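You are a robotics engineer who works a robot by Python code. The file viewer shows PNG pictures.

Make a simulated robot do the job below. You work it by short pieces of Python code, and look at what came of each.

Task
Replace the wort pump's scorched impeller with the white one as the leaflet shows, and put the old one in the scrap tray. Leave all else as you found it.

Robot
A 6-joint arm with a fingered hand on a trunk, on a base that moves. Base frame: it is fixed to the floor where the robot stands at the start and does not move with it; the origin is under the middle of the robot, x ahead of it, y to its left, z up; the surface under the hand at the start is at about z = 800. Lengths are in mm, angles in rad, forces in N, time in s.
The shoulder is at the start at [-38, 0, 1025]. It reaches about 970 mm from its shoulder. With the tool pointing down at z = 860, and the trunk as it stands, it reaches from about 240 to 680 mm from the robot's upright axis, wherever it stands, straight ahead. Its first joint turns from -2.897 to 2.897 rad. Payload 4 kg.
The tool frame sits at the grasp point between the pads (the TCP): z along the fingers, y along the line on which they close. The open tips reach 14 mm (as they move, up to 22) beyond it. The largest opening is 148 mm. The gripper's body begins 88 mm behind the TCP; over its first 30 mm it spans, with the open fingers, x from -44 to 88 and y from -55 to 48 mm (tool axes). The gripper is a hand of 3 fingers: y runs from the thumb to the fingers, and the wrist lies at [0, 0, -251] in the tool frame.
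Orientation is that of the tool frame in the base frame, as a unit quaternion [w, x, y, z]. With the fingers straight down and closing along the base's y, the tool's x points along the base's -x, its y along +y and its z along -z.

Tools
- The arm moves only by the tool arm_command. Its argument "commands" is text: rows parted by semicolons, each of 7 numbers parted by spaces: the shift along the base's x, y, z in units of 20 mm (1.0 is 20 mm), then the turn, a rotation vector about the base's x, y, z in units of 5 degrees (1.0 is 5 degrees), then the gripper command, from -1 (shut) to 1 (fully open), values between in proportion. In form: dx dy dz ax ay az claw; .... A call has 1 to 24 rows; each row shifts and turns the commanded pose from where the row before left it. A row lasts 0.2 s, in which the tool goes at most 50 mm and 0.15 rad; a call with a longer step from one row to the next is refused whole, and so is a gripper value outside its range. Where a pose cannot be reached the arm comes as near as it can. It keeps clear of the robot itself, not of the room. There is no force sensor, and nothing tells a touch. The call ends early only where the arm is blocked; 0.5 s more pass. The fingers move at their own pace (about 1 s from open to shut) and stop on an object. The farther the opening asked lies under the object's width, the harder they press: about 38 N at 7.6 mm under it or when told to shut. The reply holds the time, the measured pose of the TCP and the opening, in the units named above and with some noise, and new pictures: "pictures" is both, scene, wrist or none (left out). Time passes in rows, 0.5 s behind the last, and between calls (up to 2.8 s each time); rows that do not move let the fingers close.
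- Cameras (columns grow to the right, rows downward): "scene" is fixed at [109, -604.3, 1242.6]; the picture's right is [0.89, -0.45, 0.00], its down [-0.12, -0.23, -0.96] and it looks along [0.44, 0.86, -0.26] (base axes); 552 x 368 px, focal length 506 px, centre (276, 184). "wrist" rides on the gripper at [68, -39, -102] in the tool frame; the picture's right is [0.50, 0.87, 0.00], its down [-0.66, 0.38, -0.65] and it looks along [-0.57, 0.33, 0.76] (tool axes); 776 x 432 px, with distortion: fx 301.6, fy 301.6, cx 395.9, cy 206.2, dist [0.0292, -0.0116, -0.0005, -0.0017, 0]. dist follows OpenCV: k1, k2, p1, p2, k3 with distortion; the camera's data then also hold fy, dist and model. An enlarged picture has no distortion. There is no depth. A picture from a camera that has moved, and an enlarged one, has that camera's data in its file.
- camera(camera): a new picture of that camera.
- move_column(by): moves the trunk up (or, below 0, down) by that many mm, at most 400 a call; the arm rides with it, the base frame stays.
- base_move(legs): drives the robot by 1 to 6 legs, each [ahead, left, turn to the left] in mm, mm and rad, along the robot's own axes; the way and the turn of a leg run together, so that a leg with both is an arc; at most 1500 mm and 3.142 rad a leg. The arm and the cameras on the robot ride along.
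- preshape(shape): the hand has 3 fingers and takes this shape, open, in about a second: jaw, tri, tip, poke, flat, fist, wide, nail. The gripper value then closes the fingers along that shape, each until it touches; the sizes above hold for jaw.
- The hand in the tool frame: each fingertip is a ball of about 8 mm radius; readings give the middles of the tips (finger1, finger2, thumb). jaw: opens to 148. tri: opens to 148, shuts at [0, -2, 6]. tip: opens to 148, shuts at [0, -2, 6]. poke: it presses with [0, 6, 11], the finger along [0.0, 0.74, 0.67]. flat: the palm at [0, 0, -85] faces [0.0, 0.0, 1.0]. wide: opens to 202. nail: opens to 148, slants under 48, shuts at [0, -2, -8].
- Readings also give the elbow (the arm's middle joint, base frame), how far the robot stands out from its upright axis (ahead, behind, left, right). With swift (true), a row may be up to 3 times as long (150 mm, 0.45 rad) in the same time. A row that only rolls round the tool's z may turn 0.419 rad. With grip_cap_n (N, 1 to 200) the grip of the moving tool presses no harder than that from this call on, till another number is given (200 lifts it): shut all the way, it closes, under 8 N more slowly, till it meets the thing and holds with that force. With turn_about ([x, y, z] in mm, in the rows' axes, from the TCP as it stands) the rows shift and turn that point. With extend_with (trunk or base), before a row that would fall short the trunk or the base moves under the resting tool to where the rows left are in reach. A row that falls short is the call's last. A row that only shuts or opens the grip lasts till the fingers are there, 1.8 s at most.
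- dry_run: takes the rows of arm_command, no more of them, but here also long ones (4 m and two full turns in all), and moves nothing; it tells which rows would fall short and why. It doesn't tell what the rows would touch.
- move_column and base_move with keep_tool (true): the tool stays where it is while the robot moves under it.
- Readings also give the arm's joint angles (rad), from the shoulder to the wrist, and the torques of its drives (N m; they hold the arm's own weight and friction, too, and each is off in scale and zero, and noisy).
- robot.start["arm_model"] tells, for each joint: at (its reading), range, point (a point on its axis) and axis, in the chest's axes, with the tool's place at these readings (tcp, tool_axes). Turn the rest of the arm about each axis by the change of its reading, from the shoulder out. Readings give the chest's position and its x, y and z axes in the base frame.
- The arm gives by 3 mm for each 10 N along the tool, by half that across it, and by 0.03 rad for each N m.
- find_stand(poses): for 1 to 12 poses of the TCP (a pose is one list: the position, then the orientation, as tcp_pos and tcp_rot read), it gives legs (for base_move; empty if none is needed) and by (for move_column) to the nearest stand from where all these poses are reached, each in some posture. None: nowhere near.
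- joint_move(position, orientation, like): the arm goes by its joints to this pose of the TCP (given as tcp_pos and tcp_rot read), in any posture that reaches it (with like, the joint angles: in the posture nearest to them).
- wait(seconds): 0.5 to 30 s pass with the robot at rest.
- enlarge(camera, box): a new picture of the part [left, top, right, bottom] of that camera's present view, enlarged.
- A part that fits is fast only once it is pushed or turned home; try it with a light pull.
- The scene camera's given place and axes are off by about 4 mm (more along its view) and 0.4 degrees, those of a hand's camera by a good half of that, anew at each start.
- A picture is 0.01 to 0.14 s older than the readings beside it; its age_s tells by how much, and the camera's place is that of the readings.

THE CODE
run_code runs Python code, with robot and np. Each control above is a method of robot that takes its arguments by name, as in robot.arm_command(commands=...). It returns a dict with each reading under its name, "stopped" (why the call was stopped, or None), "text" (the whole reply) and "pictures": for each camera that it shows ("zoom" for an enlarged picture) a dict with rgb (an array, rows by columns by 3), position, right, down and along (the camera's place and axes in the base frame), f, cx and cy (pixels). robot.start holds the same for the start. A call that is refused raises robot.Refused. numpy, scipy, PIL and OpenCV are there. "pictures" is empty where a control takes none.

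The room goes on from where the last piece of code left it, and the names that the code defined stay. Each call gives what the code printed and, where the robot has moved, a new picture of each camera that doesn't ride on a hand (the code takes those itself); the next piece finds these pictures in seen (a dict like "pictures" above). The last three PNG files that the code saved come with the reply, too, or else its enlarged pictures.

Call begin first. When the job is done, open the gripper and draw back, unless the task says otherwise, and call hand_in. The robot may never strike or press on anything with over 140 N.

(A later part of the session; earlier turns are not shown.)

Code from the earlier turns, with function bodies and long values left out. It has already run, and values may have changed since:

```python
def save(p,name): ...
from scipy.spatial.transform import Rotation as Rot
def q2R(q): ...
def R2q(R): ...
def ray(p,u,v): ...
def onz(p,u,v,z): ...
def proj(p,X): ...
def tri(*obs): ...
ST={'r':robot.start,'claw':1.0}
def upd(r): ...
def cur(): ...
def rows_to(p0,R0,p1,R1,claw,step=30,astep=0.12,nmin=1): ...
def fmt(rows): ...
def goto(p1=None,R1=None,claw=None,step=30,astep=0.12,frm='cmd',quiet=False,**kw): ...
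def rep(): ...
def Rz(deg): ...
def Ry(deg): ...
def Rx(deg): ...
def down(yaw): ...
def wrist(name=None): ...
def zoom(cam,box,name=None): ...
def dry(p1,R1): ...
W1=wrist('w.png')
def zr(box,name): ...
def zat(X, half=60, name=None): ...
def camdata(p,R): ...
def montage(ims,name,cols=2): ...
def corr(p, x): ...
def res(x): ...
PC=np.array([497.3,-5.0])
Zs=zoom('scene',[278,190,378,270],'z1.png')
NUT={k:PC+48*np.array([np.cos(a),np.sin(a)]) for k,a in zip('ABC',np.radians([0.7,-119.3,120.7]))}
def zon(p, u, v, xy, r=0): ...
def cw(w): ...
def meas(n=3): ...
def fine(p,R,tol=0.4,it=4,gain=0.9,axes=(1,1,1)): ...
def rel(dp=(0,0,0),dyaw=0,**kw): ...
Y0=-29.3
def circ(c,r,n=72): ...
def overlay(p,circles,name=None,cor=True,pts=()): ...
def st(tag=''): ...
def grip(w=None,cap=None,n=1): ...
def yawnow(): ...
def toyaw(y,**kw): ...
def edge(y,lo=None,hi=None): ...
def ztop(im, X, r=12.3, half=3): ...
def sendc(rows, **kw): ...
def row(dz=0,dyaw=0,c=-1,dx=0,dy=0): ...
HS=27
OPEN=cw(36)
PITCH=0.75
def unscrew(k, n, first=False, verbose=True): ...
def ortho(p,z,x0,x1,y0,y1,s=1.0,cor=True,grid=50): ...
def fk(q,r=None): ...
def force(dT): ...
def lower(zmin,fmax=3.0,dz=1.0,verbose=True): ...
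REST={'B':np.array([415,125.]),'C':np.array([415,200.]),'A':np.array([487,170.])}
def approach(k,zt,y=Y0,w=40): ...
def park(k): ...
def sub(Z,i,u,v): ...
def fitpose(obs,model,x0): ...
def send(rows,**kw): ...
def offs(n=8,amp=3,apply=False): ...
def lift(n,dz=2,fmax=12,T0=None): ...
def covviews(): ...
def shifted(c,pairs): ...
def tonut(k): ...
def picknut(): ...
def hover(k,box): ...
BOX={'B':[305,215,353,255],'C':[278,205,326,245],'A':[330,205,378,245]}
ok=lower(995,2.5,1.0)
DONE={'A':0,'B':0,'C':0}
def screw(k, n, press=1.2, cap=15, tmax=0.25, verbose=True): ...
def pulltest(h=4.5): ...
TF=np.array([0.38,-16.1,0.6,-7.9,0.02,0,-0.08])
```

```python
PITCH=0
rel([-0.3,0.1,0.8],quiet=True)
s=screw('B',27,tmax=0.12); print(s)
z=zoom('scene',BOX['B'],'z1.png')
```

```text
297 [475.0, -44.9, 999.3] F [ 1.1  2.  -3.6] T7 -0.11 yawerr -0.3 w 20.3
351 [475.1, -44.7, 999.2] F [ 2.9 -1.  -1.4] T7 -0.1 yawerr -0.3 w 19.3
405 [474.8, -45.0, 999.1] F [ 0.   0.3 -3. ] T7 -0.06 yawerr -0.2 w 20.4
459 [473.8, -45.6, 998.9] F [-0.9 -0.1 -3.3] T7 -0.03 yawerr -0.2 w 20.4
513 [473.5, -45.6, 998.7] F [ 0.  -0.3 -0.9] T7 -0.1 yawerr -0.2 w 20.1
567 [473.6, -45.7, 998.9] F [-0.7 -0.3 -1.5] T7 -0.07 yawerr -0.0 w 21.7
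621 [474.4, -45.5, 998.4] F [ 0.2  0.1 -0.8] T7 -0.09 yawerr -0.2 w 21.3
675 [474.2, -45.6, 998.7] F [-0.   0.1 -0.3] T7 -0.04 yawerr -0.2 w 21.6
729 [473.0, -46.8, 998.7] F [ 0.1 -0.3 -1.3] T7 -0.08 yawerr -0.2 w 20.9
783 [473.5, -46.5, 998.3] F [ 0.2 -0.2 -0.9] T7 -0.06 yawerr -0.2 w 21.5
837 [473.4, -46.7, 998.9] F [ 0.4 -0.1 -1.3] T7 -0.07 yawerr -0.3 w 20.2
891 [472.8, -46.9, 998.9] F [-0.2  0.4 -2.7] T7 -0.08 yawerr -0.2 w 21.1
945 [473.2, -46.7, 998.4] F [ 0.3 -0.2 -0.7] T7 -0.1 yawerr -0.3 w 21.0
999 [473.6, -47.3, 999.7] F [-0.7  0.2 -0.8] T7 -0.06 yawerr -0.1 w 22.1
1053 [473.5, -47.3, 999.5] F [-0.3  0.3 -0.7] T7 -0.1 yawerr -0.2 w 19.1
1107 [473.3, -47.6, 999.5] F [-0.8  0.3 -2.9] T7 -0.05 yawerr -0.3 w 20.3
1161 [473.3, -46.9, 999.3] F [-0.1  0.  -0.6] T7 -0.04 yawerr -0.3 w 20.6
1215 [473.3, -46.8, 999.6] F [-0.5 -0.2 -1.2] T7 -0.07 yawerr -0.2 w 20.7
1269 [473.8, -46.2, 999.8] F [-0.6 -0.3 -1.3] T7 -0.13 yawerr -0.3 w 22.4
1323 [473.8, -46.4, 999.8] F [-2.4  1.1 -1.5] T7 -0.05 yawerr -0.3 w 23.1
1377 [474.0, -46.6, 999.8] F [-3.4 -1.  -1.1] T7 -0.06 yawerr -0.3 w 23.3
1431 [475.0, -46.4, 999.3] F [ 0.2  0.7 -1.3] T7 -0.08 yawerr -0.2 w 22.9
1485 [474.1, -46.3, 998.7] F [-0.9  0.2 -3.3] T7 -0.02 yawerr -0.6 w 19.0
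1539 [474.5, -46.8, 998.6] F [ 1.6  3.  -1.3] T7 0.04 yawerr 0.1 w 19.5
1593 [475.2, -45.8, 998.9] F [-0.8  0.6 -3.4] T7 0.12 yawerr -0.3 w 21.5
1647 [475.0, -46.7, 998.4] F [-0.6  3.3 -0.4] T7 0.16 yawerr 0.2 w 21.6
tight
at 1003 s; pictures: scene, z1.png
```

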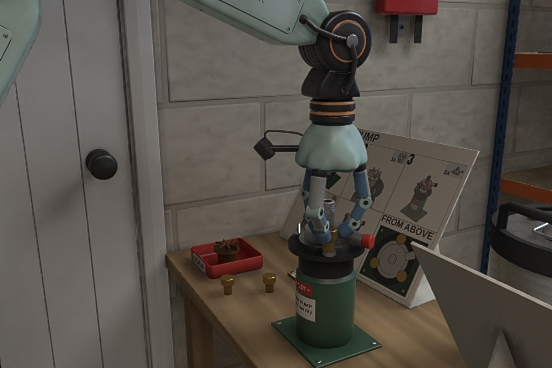

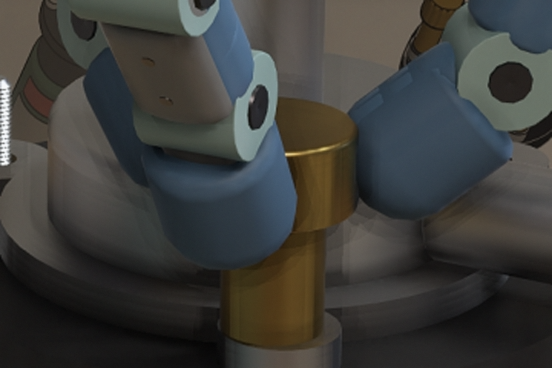

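```python
def leave():
    rel([0,0,1.2],quiet=True); grip(38); toyaw(Y0); rel([0,0,60],step=12,quiet=True)
leave()
zB=zoom('scene',[278,190,378,270],'z2.png'); print(ztop(zB,NUT['B']), ztop(Zs,NUT['B']))
z=tonut('C')
```

```text
997.9 998.1
t 1013.0 pos [414.2 200.  830.3] err [-0.8  0.  -2.2] roterr [0.03 0.11 0.12] w 39.9 q [-0.431, 0.414, 0.0, 1.834, -0.115, 0.724, -0.55]
 pos [414.2 200.  830.5] err [-0.8  0.  -2. ] rot [0.1 0.1 0.1] T [ -1.06 -17.14   0.59  -6.18   0.04  -0.    -0.07] w 39.9 F [[24.1, 14.0, 4.7], [-23.8, 13.9, 5.6], [-0.8, -28.8, 5.6]]
at 1014 s; pictures: scene, z2.png, z1.png
```

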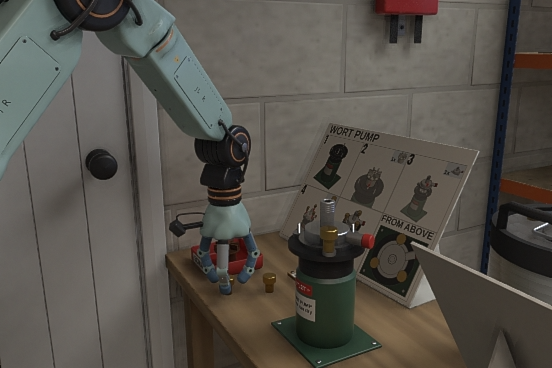

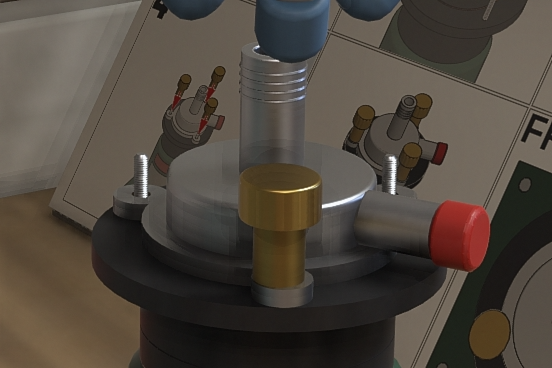

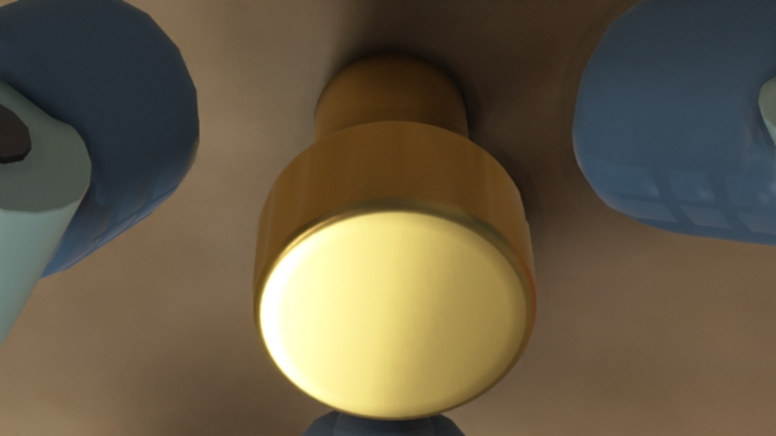

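```python
rel([1.3,0.6,1.5],quiet=True); picknut()
a,w=hover('C',BOX['C'])
```

```text
pos [416.9 200.8 833.5] err [ 0.6  0.2 -0.5] rot [0.  0.1 0.1] T [ -1.16 -17.2    0.66  -6.38   0.07  -0.08  -0.08] w 21.0 F [[16.6, 9.5, 6.1], [-14.5, 9.8, 5.9], [0.5, -18.4, 5.7]]
 pos [415.9 202.7 843.2] err [-0.4  2.1 -0.8] rot [0.1 0.1 0.1] T [ -1.07 -17.24   0.61  -6.44   0.02  -0.01  -0.07] w 22.3 F [[15.9, 10.7, 4.5], [-14.5, 9.8, 5.9], [0.5, -18.4, 5.7]]
t 1028.8 pos [ 472.1   37.7 1013.6] err [-0.694  1.427 -2.4  ] roterr [0.14 0.08 0.12] w 22.6 q [-0.082, 0.201, 0.0, 1.56, -0.014, 1.192, -0.974]
 pos [ 472.1   37.7 1013.7] err [-0.7  1.4 -2.3] rot [0.1 0.1 0.1] T [ -0.06 -16.04   0.64  -8.06   0.02  -0.    -0.08] w 22.6 F [[17.5, 8.2, 5.0], [-14.4, 8.0, 4.8], [0.5, -18.4, 5.7]]
at 1030 s; pictures: scene, m.png, z1.png, z2.png
```

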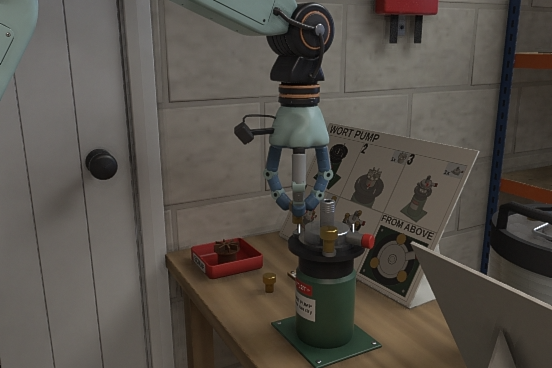

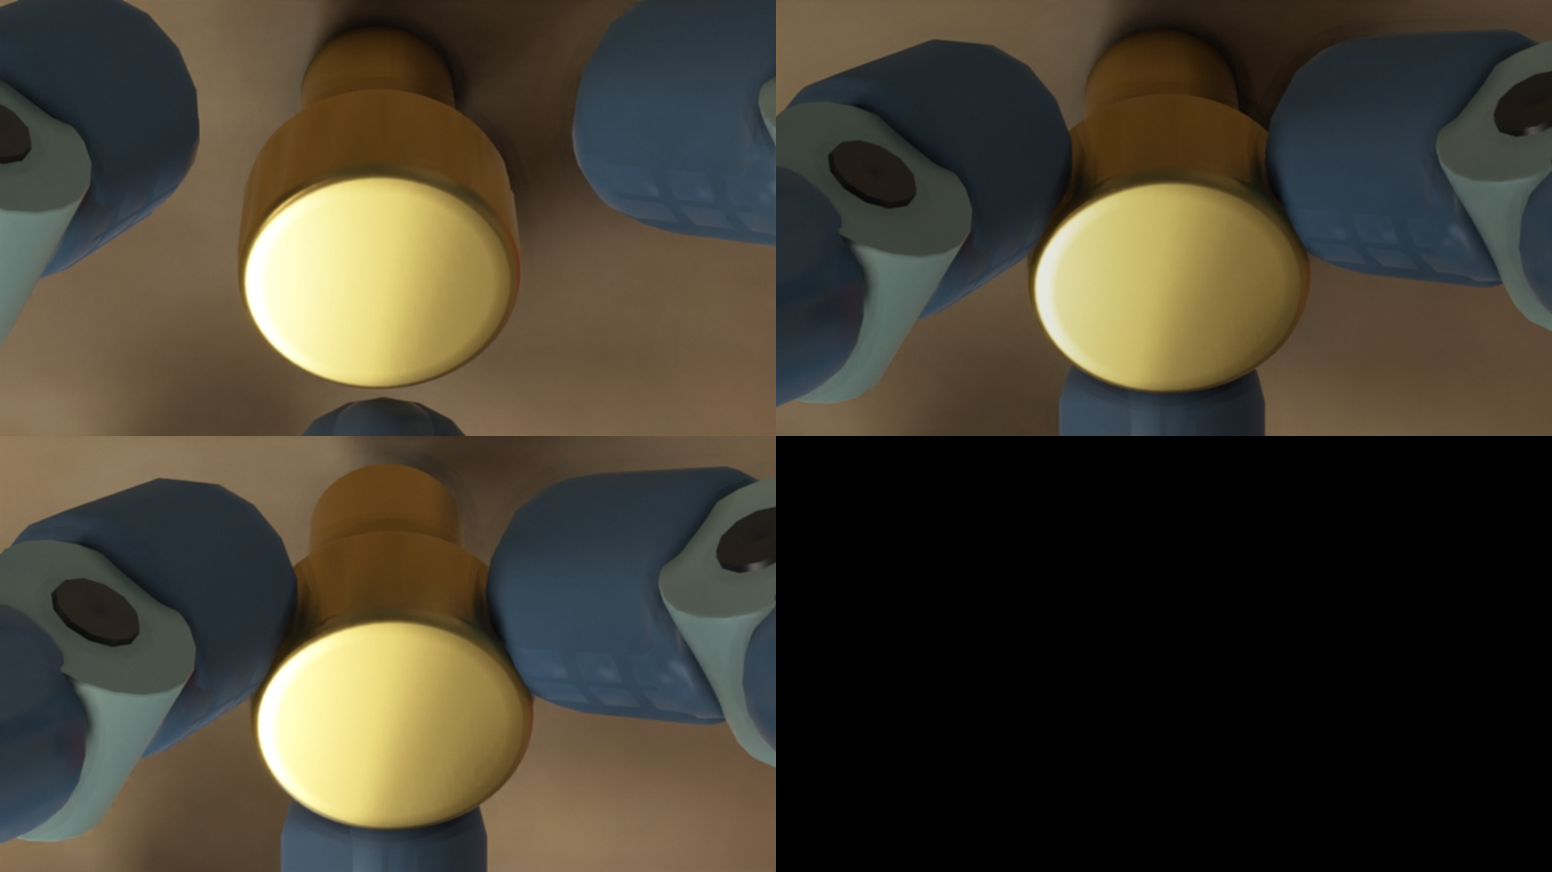

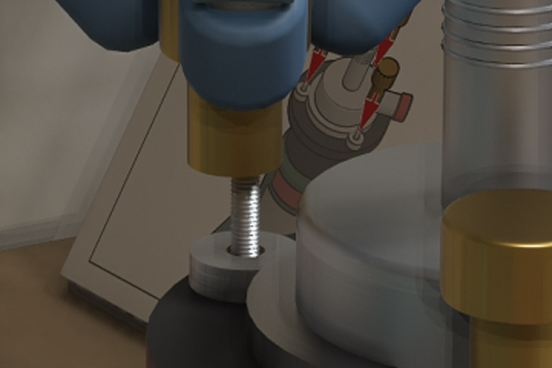

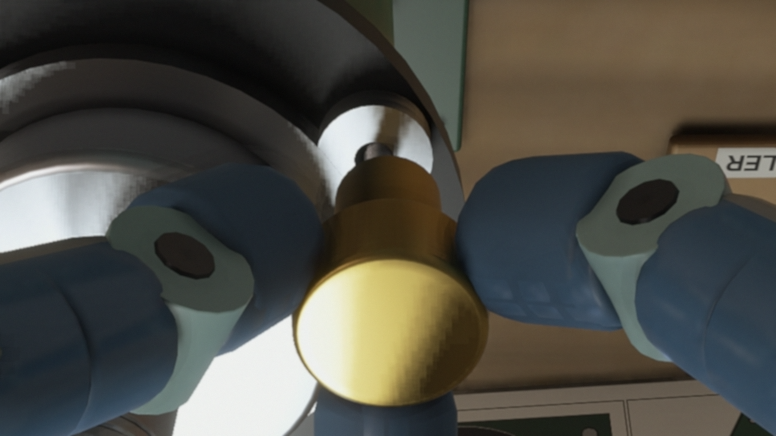

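```python
rel([0,0,2],quiet=True); rel([1.0,-1.75,0],quiet=True); st()
a=zoom('scene',BOX['C'],'z1.png'); w=zoom('wrist',[320,90,480,220],'z2.png')
```

```text
pos [ 472.4   35.6 1016.5] err [-1.4  1.1 -1.5] rot [0.1 0.1 0.1] T [  0.02 -16.02   0.54  -8.08   0.03   0.    -0.07] w 22.1 F [[16.9, 10.4, 5.0], [-14.5, 8.8, 5.2], [-0.6, -18.1, 4.6]]
at 1032 s; pictures: scene, z1.png, z2.png
```

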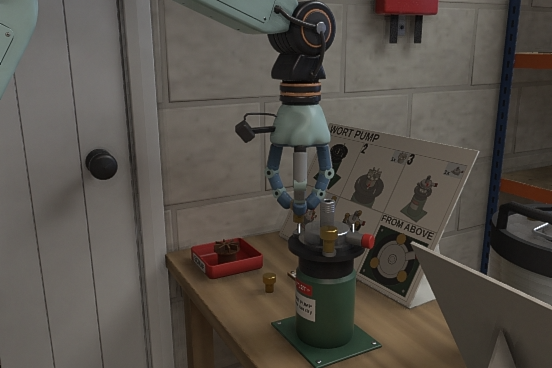

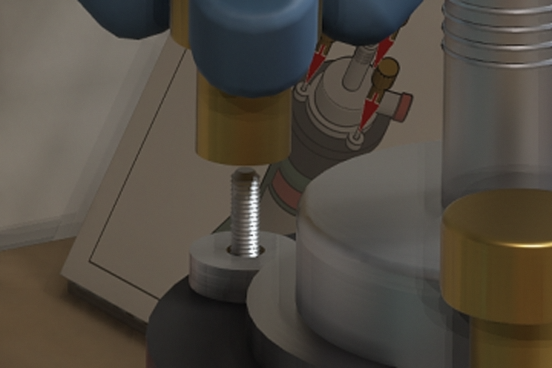

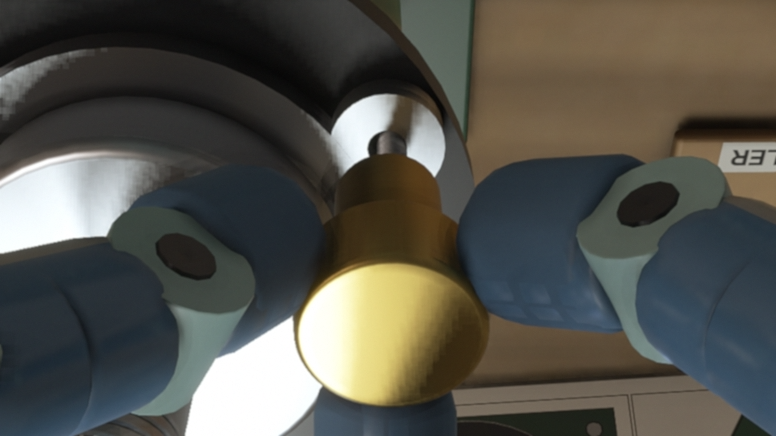

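```python
rel([0.3,0.1,0],quiet=True); meas(2); TF=ST['T'].copy()
ok=lower(995,2.5,1.0); print(ok)
zoom('scene',BOX['C'],'z1.png')
```

```text
cmd 1017.0 [474.7, 37.2, 1014.9] [-0.   0.  -0.1] 22.9
cmd 1016.0 [473.9, 36.1, 1014.9] [ 0.1  0.4 -0.5] 22.9
cmd 1015.0 [473.9, 36.2, 1014.9] [ 0.1 -0.1 -0.1] 22.9
cmd 1014.0 [474.5, 36.7, 1012.1] [ 0.2  0.1 -1. ] 22.6
cmd 1013.0 [474.0, 36.2, 1011.5] [-0.1 -0.1 -0.2] 22.5
cmd 1012.0 [473.6, 36.8, 1010.6] [-0.2 -0.3 -0. ] 22.5
cmd 1011.0 [473.7, 36.7, 1010.5] [ 0.1 -0.  -0.8] 22.7
cmd 1010.0 [474.4, 37.1, 1008.6] [-0.1 -0.1 -0.2] 22.7
cmd 1009.0 [474.5, 37.2, 1008.5] [ 0.2  0.1 -1. ] 22.7
cmd 1008.0 [474.4, 37.3, 1005.3] [-0.1 -0.  -0.3] 22.7
cmd 1007.0 [474.6, 37.7, 1003.8] [ 0.  -0.  -0.1] 22.7
cmd 1006.0 [474.6, 37.7, 1003.8] [ 0.1  0.  -0.9] 22.7
cmd 1005.0 [474.9, 37.8, 1003.8] [-0.2 -0.  -0.1] 22.7
cmd 1004.0 [474.1, 36.0, 1001.5] [ 0.4 -0.2  1.1] 22.7
cmd 1003.0 [474.1, 35.9, 1001.1] [-0.3 -0.4 -2.3] 22.7
cmd 1002.0 [474.1, 35.9, 1001.1] [-0.7 -0.6 -2.1] 22.7
cmd 1001.0 [474.2, 36.2, 1000.0] [-0.9 -0.2 -4.8] 22.8
True
at 1042 s; pictures: scene, z1.png
```

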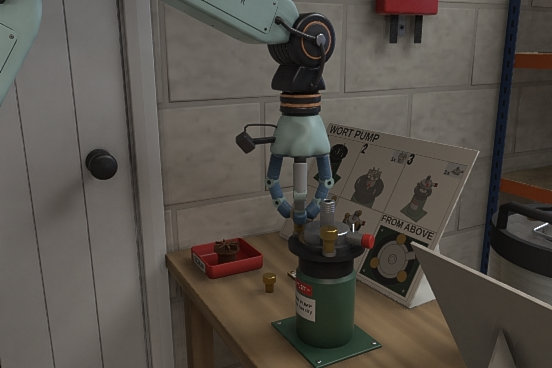

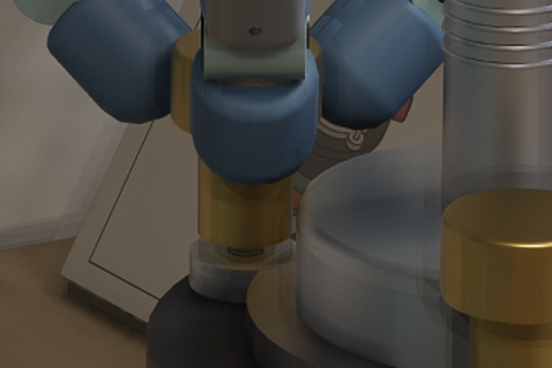

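```python
def runnut(k,zhold):
    toyaw(Y0-HS,astep=0.1); DONE[k]=27; st()
    screw(k,1); rel([0,0,zhold-ST['cmd'][0][2]],quiet=True)
    screw(k,3)
    if pulltest()<3: print('not caught'); return
    s=screw(k,29,tmax=0.12); print(s)
    zoom('scene',BOX[k],'z1.png')
runnut('C',999.8)
```

```text
pos [ 474.2   36.7 1000.3] err [ 0.1  2.  -0.7] rot [ 0.2 -0.3 -0.3] T [  0.08 -13.4    0.55  -5.81   0.02   0.01  -0.06] w 23.0 F [[16.5, 9.0, 5.2], [-13.8, 8.8, 5.0], [-0.6, -18.1, 4.6]]
81 [472.7, 36.0, 1000.0] F [ 0.1  0.2 -1.2] T7 -0.09 yawerr -0.4 w 22.2
135 [472.9, 36.3, 997.9] F [ 4.1  1.7 -3.3] T7 -0.06 yawerr -0.4 w 19.4
189 [474.6, 35.4, 999.3] F [-0.5 -0.  -0.5] T7 -0.11 yawerr -0.4 w 20.7
243 [473.7, 36.6, 998.6] F [ 1.2  2.2 -1.8] T7 -0.1 yawerr -0.3 w 20.3
pull [3.8 1.4 5.5] [473.9, 36.5, 999.1]
297 [473.7, 36.5, 998.5] F [ 0.8  0.6 -1.2] T7 -0.09 yawerr -0.2 w 20.2
351 [473.7, 36.6, 998.3] F [ 4.   1.3 -3.3] T7 -0.03 yawerr -0.2 w 19.1
405 [473.7, 36.6, 998.6] F [ 2.1  2.2 -2. ] T7 -0.08 yawerr -0.2 w 17.6
459 [474.2, 36.6, 998.4] F [ 3.6  1.  -0.6] T7 -0.05 yawerr -0.2 w 21.4
513 [474.1, 36.8, 998.6] F [ 2.   1.7 -1.5] T7 -0.06 yawerr -0.3 w 20.9
567 [473.8, 36.4, 998.4] F [ 3.3  1.6 -1. ] T7 -0.03 yawerr -0.4 w 20.9
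621 [473.4, 36.3, 997.6] F [ 1.7  2.2 -0.9] T7 -0.11 yawerr -0.3 w 20.3
675 [473.3, 36.5, 997.7] F [ 2.   2.1 -1.2] T7 -0.08 yawerr -0.2 w 20.9
729 [473.4, 36.8, 997.9] F [ 3.9  0.6 -1.9] T7 -0.01 yawerr -0.2 w 22.8
783 [473.3, 36.6, 997.7] F [ 3.9  1.1 -0.9] T7 -0.05 yawerr -0.2 w 23.3
837 [473.1, 36.5, 998.4] F [ 3.1 -0.5 -1.8] T7 -0.05 yawerr -0.4 w 19.4
891 [473.0, 36.5, 998.1] F [ 3.1 -0.5 -1.2] T7 -0.06 yawerr -0.2 w 20.4
945 [473.4, 36.5, 998.2] F [ 0.3  0.3 -0.3] T7 -0.06 yawerr -0.4 w 22.0
999 [473.3, 36.8, 998.5] F [ 2.2 -1.  -1.2] T7 -0.04 yawerr -0.2 w 22.8
1053 [473.3, 36.7, 998.3] F [ 2.4 -1.4 -2.9] T7 -0.03 yawerr -0.1 w 22.9
1107 [473.3, 36.1, 998.2] F [ 2.1 -1.  -3. ] T7 -0.07 yawerr -0.2 w 20.1
1161 [473.1, 36.1, 998.2] F [ 1.1  2.7 -1. ] T7 -0.08 yawerr -0.4 w 18.6
1215 [473.4, 37.0, 998.1] F [-0.2 -0.  -2.6] T7 -0.08 yawerr -0.3 w 22.0
1269 [473.6, 36.6, 998.4] F [ 0.3  0.3 -0.8] T7 -0.07 yawerr -0.4 w 20.4
1323 [473.6, 36.4, 998.2] F [ 3.  -1.  -1.3] T7 -0.04 yawerr -0.3 w 21.9
1377 [473.5, 36.5, 998.4] F [ 0.3  0.4 -0.3] T7 -0.1 yawerr -0.3 w 21.8
1431 [473.4, 36.4, 998.0] F [ 0.6 -0.2 -0.4] T7 -0.03 yawerr -0.3 w 20.1
1485 [474.5, 35.9, 997.9] F [ 1.3  2.3 -1.1] T7 -0.06 yawerr -0.0 w 22.3
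1539 [474.1, 35.4, 997.7] F [ 1.2  2.5 -0.3] T7 0.09 yawerr 0.1 w 21.5
1593 [474.3, 34.4, 998.1] F [ 2.1  2.6 -1.3] T7 0.14 yawerr -0.0 w 20.4
tight
at 1185 s; pictures: scene, z1.png
```

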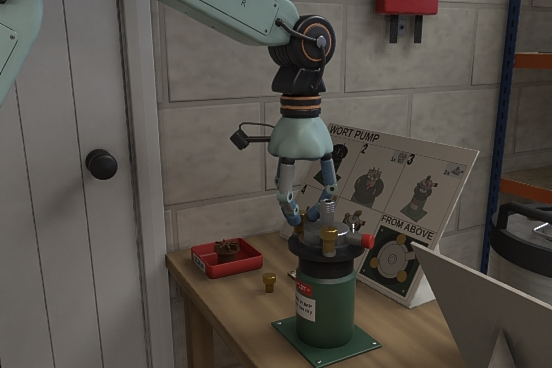

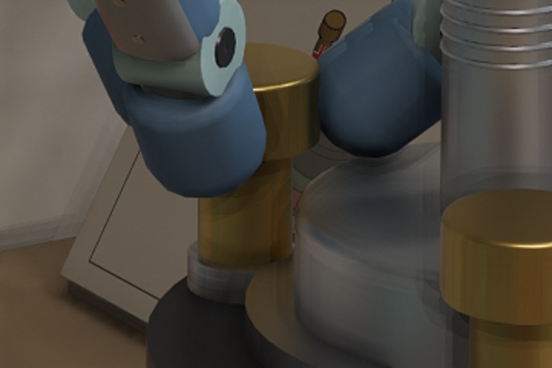

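```python
screw('C',1); leave()
z=tonut('A')
```

```text
1647 [471.9, 36.8, 997.7] F [ 2.5 -1.1 -1. ] T7 0.15 yawerr 0.2 w 19.1
t 1198.7 pos [486.8 172.8 829.3] err [-0.2  2.8 -3.2] roterr [ 0.17  0.19 -0.25] w 39.9 q [-0.325, 0.527, 0.0, 1.604, -0.073, 0.834, -0.684]
 pos [486.7 172.8 829.6] err [-0.3  2.8 -3. ] rot [ 0.2  0.2 -0.2] T [ -0.92 -19.4    0.55  -6.68   0.04   0.    -0.08] w 39.9 F [[23.7, 12.5, 5.1], [-23.7, 14.3, 6.2], [0.0, -27.0, 6.2]]
at 1200 s; pictures: scene, z1.png
```

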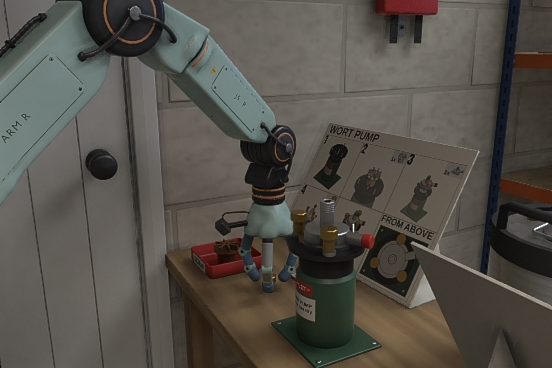

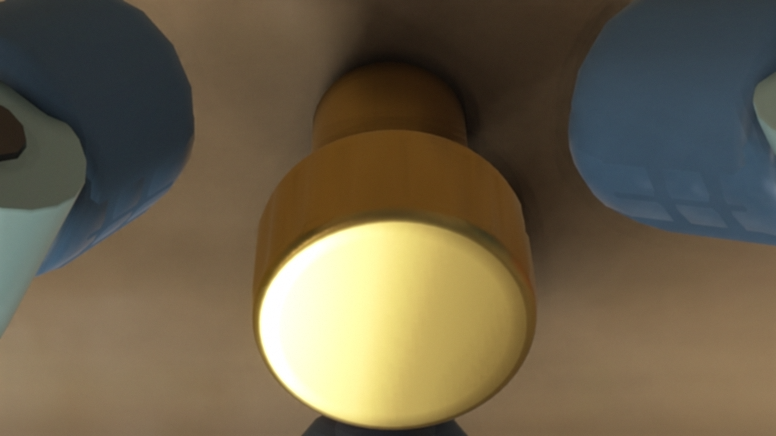

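```python
rel([1.1,0.45,1.8],quiet=True); picknut()
def hover(k,box,off=(0,0),z=1018):
    P=NUT[k]+np.array(off)
    goto([*REST[k],1075],down(Y0),step=15,quiet=True); goto([*P,1075],down(Y0),step=15,quiet=True)
    goto([*P,1030],down(Y0),step=10,quiet=True); goto([*P,z],down(Y0),step=4); st()
    return zoom('scene',box,'z1.png'), zoom('wrist',[320,90,480,220],'z2.png')
a,w=hover('A',BOX['A'],(0.5,-0.8),1019)
```

```text
pos [489.3 172.5 831.7] err [ 1.2  2.1 -2.6] rot [ 0.2  0.2 -0.2] T [ -0.86 -19.69   0.63  -6.86   0.03   0.    -0.07] w 19.4 F [[16.1, 8.9, 6.0], [-15.1, 9.1, 5.7], [-0.8, -17.8, 6.7]]
 pos [488.4 172.  841. ] err [ 0.3  1.6 -3.2] rot [ 0.2  0.2 -0.2] T [ -0.82 -19.42   0.54  -7.     0.04  -0.02  -0.08] w 19.4 F [[16.1, 8.9, 6.0], [-15.1, 9.1, 5.7], [-0.8, -17.8, 6.7]]
t 1214.6 pos [ 545.5   -3.4 1015.1] err [-0.296  1.814 -3.9  ] roterr [-0.25 -0.05 -0.25] w 19.1 q [0.003, 0.398, 0.0, 1.236, -0.003, 1.318, -1.058]
 pos [ 545.4   -3.4 1015.4] err [-0.4  1.8 -3.6] rot [-0.3 -0.1 -0.2] T [  0.15 -19.22   0.55  -8.25   0.02  -0.    -0.08] w 19.1 F [[16.1, 8.9, 6.0], [-15.1, 9.1, 5.7], [0.2, -17.0, 5.9]]
at 1216 s; pictures: scene, m.png, z1.png, z2.png
```

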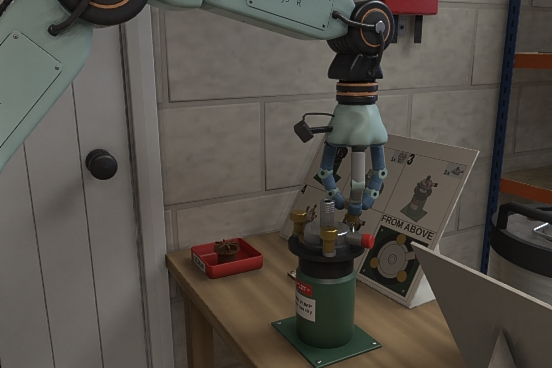

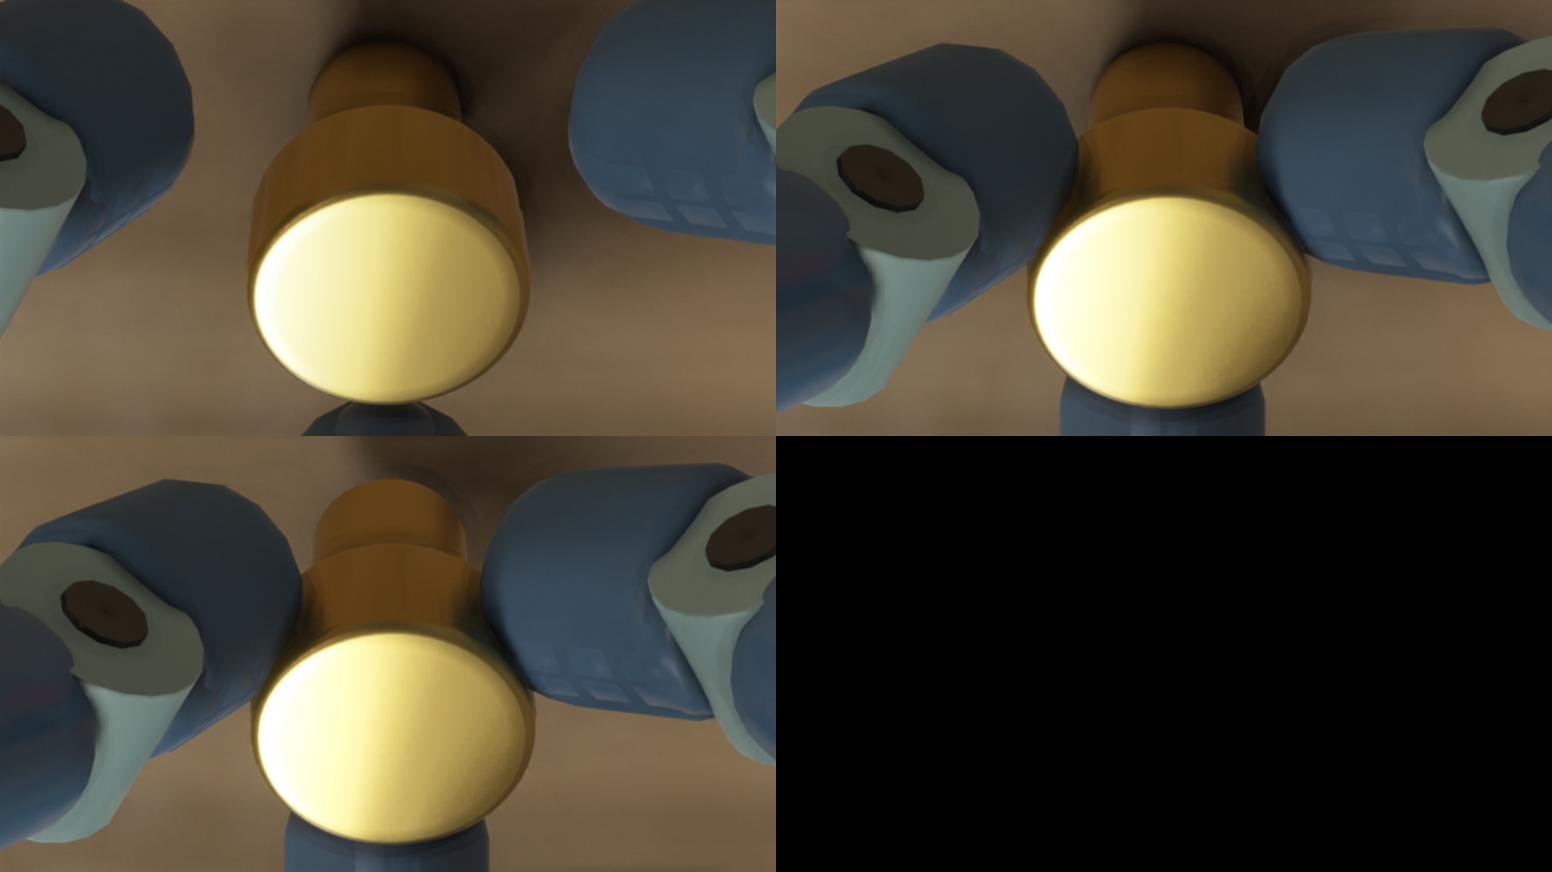

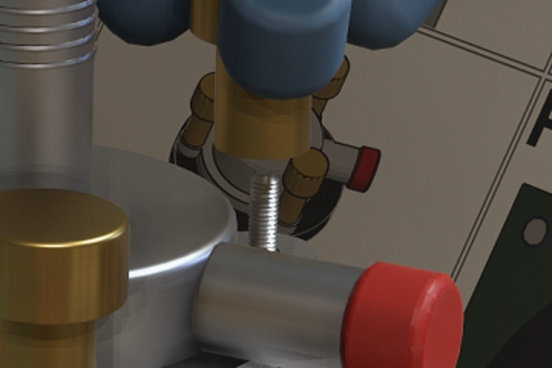

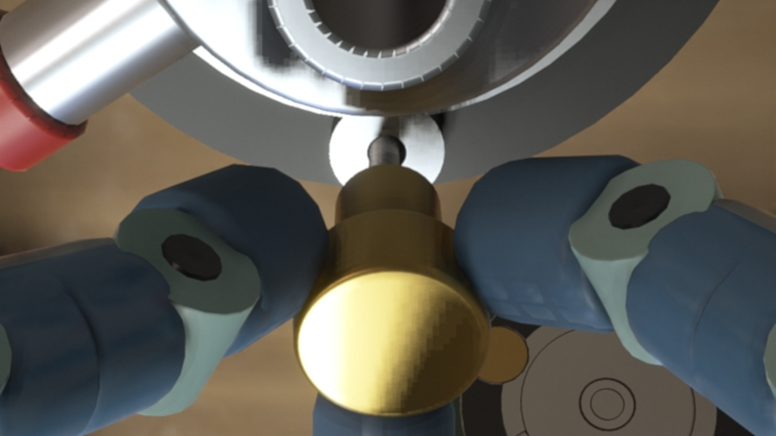

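```python
rel([0.25,-0.35,0],quiet=True); meas(2); TF=ST['T'].copy()
ok=lower(997,2.5,1.0); print(ok)
zoom('scene',BOX['A'],'z1.png'); zoom('wrist',[320,90,480,220],'z2.png')
```

```text
cmd 1018.0 [544.1, -3.8, 1015.4] [ 0.6  0.  -0.9] 19.0
cmd 1017.0 [544.9, -3.4, 1014.0] [ 0.  -0.1  0.3] 19.8
cmd 1016.0 [544.4, -3.6, 1012.4] [ 0.3 -0.1 -0.3] 20.6
cmd 1015.0 [544.3, -5.1, 1011.7] [ 0.2 -0.1 -0.3] 20.6
cmd 1014.0 [544.3, -5.1, 1011.6] [ 0.3 -0.  -0.6] 20.6
cmd 1013.0 [544.4, -3.7, 1010.1] [ 0.1 -0.1  0.1] 20.2
cmd 1012.0 [545.6, -3.8, 1010.7] [-0.4 -0.1 -0.8] 20.2
cmd 1011.0 [545.3, -3.2, 1007.8] [-0.2 -0.2 -0.7] 20.2
cmd 1010.0 [545.3, -3.2, 1007.6] [ 0.3 -0.2 -0.9] 20.2
cmd 1009.0 [545.0, -3.1, 1006.7] [-0.1 -0.1 -0.2] 20.2
cmd 1008.0 [545.8, -5.0, 1005.4] [-0.  -0.  -0.4] 20.2
cmd 1007.0 [545.7, -5.0, 1005.4] [ 0.4 -0.1 -0.8] 20.2
cmd 1006.0 [545.5, -3.7, 1003.2] [-0.1  0.   0.3] 20.2
cmd 1005.0 [546.0, -3.9, 1002.9] [ 0.  -0.1 -0.2] 20.2
cmd 1004.0 [544.8, -2.5, 1000.6] [-1.3 -0.   0.4] 20.2
cmd 1003.0 [544.6, -3.7, 999.9] [-2.8 -1.3 -0.8] 20.2
cmd 1002.0 [544.7, -3.7, 999.8] [-1.  -0.2 -2.9] 20.2
True
at 1226 s; pictures: scene, z1.png, z2.png
```

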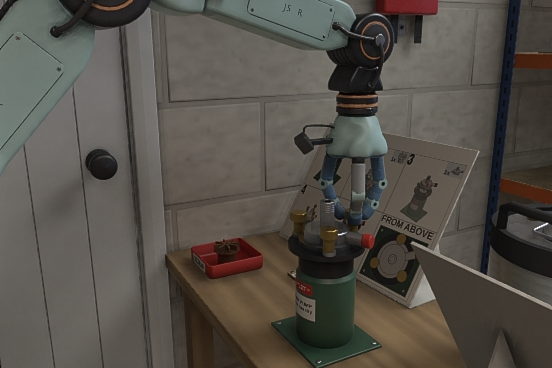

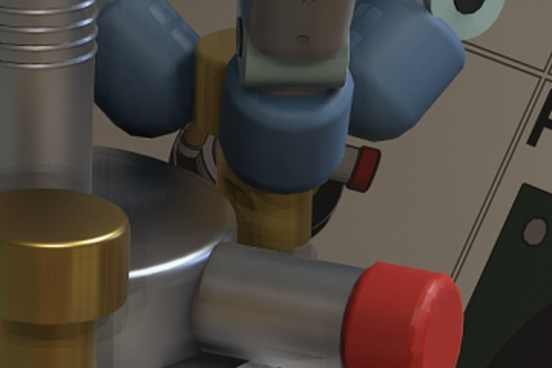

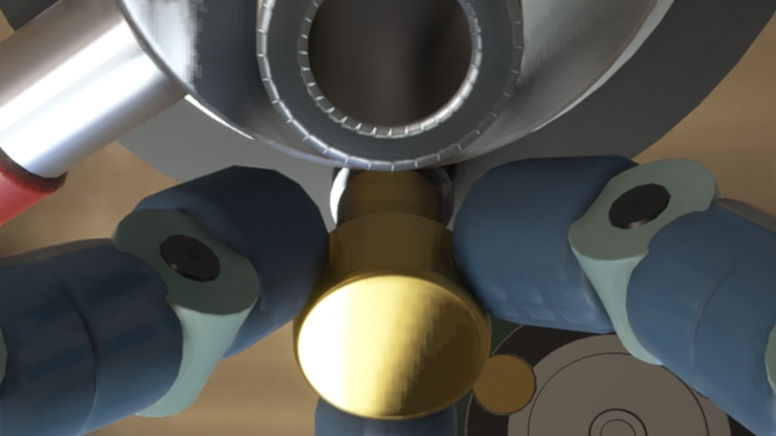

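```python
rel([0.3,0,-0.5],quiet=True)
runnut('A',1001.5)
```

```text
pos [544.7  -3.8 999.5] err [-1.6  1.8 -2. ] rot [ 0.   0.  -0.3] T [  0.26 -17.34   0.57  -6.76   0.     0.07  -0.06] w 20.6 F [[16.1, 8.9, 6.0], [-15.5, 9.1, 5.8], [0.0, -17.3, 5.7]]
81 [545.1, -4.1, 999.1] F [-1.3  0.1 -0.6] T7 -0.03 yawerr -0.0 w 20.7
135 [544.8, -3.9, 998.9] F [ 1.   1.9 -1.2] T7 -0.05 yawerr -0.2 w 21.1
189 [545.3, -3.7, 999.3] F [ 0.6 -0.7 -1. ] T7 -0.03 yawerr -0.0 w 21.1
243 [545.2, -4.0, 999.1] F [-1.6  0.3 -3. ] T7 -0.1 yawerr -0.3 w 20.2
pull [2.  0.6 8.1] [544.7, -3.2, 999.8]
297 [545.7, -2.9, 997.9] F [-0.2 -0.1 -0.1] T7 -0.05 yawerr -0.4 w 21.1
351 [544.4, -3.8, 999.4] F [-0.2 -0.3 -0.6] T7 -0.06 yawerr -0.4 w 20.0
405 [544.1, -3.3, 999.0] F [-0.2 -0.2 -0.3] T7 -0.07 yawerr -0.0 w 21.3
459 [544.2, -3.2, 998.5] F [-0.2  0.1 -0.1] T7 -0.03 yawerr -0.0 w 21.5
513 [544.5, -3.3, 998.8] F [-1.8 -1.9 -1.2] T7 -0.03 yawerr -0.4 w 22.3
567 [545.4, -4.1, 999.0] F [ 0.  -0.3 -1.4] T7 -0.07 yawerr -0.2 w 23.4
621 [544.4, -2.7, 998.5] F [-1.2 -0.2 -2.9] T7 -0.1 yawerr -0.3 w 23.2
675 [544.2, -3.1, 998.3] F [ 0.3 -0.3 -0.3] T7 -0.1 yawerr -0.2 w 20.0
729 [544.1, -2.8, 998.4] F [-0.3 -0.3 -0.1] T7 -0.06 yawerr -0.3 w 21.1
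783 [544.0, -2.9, 998.7] F [ 2.  -1.  -3.3] T7 -0.04 yawerr -0.4 w 21.1
837 [544.6, -4.1, 999.3] F [-0.3  0.1 -0.3] T7 -0.07 yawerr -0.2 w 20.4
891 [544.4, -3.8, 999.6] F [-0.5  0.2 -0.5] T7 -0.05 yawerr -0.0 w 21.9
945 [544.9, -4.3, 998.2] F [1.1 0.4 0. ] T7 -0.05 yawerr -0.3 w 19.7
999 [544.7, -3.0, 999.3] F [-0.3 -0.2 -0.1] T7 -0.06 yawerr -0.2 w 20.5
1053 [544.9, -2.9, 999.4] F [-1.   0.  -2.8] T7 -0.13 yawerr -0.5 w 20.6
1107 [544.7, -2.7, 999.1] F [-0.9 -0.  -0.8] T7 -0.04 yawerr -0.3 w 19.8
1161 [544.6, -2.6, 998.9] F [ 2.2 -1.4 -0.4] T7 -0.08 yawerr -0.2 w 20.8
1215 [544.6, -2.7, 999.2] F [ 2.8 -1.5 -0.3] T7 -0.04 yawerr -0.1 w 20.7
1269 [544.3, -2.5, 999.2] F [-0.3 -0.3 -2.7] T7 -0.05 yawerr -0.4 w 21.0
1323 [546.0, -4.0, 998.5] F [-0.2 -0.1 -0.8] T7 -0.08 yawerr -0.4 w 22.3
1377 [545.7, -4.1, 998.5] F [ 0.3  1.9 -0.7] T7 -0.07 yawerr -0.4 w 21.3
1431 [544.6, -3.5, 999.6] F [-0.4 -0.2 -0.8] T7 -0.11 yawerr -0.2 w 18.9
1485 [544.9, -3.1, 999.3] F [ 0.   0.1 -0.8] T7 -0.05 yawerr -0.2 w 21.0
1539 [547.2, -4.1, 997.9] F [-2.9  0.7 -1.3] T7 -0.02 yawerr 0.1 w 22.1
1593 [546.1, -3.5, 998.4] F [-2.4  0.8 -0.8] T7 0.11 yawerr -0.2 w 20.1
1647 [545.4, -2.4, 997.6] F [-0.4 -0.7 -0.6] T7 0.17 yawerr 0.2 w 21.9
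tight
at 1376 s; pictures: scene, z1.png
```

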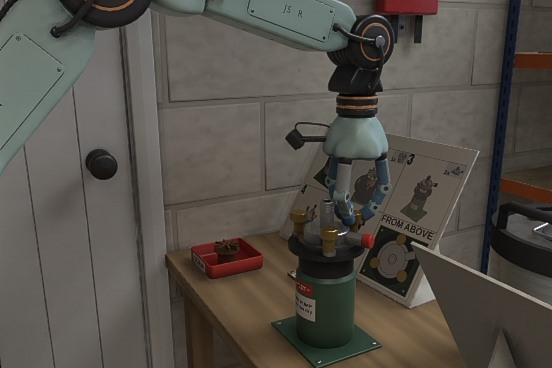

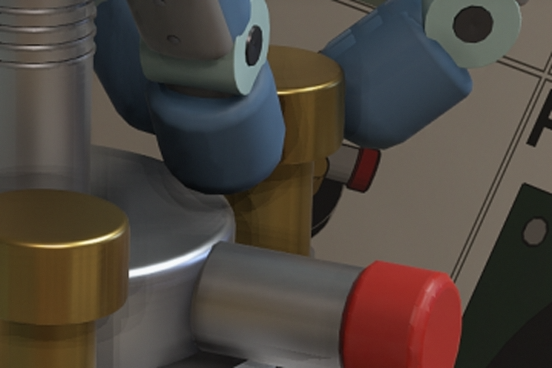

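```python
leave()
goto([*PC,1090],down(Y0),quiet=True); goto(claw=1,grip_cap_n=200,quiet=True)
top=zat([*PC,997],95,'z1.png')
goto([456,-202,1180],down(0))
Ze=zoom('scene',[278,190,378,270])
print([(k,ztop(Ze,NUT[k]),ztop(Zs,NUT[k])) for k in 'BC'])
d=np.abs(Ze['rgb'].astype(int)-Zs['rgb'].astype(int))
montage([Zs,Ze,np.clip(d*4,0,255).astype(np.uint8),zoom('scene',[180,215,300,295])],'m.png')
We=wrist(); montage([W1,We],'m2.png',cols=1)
```

```text
t 1384.1 pos [ 453.7 -200.6 1177.9] err [-2.3  1.4 -2.1] roterr [ 0.57  0.11 -0.34] w 147.3 q [0.459, 0.272, 0.0, 0.998, 0.091, 1.707, -2.007]
[('B', np.float64(997.9), np.float64(998.1)), ('C', np.float64(998.0), np.float64(998.1))]
at 1384 s; pictures: scene, z1.png, m.png, m2.png
```

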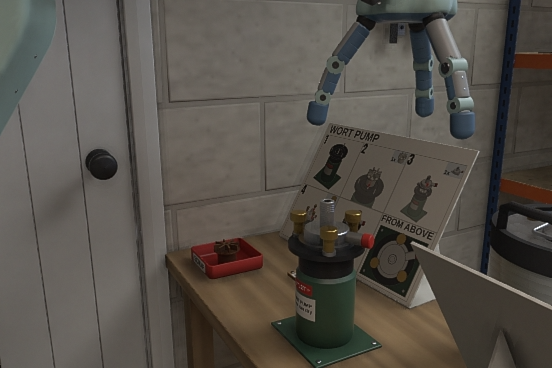

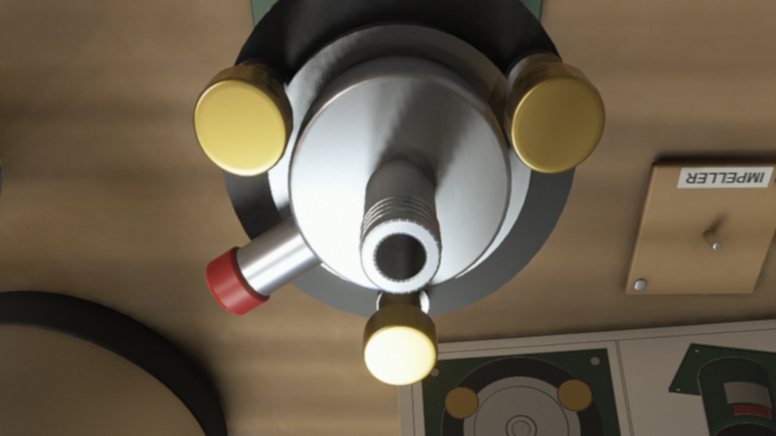

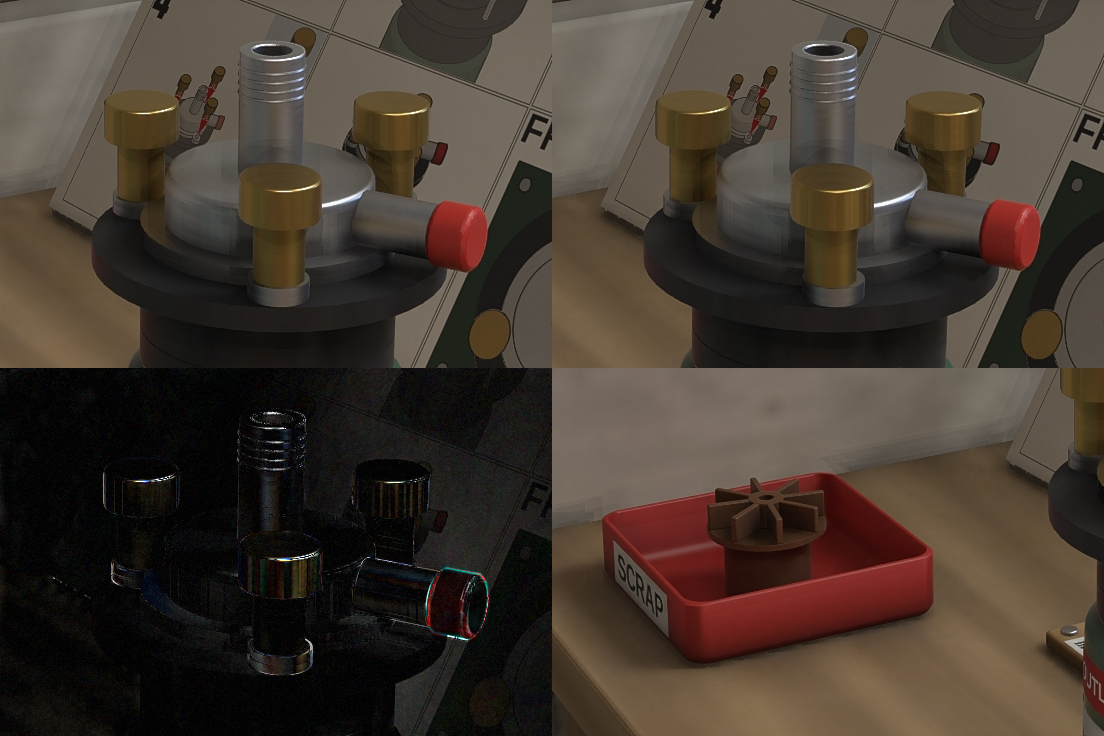

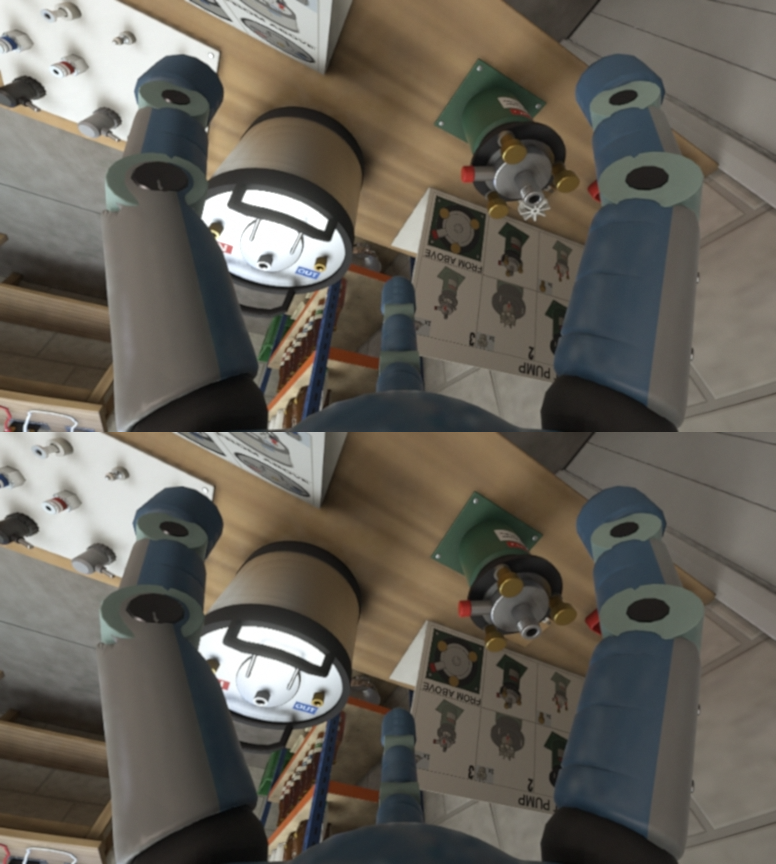

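Request:
hand_in()

```text
Handed in.
```

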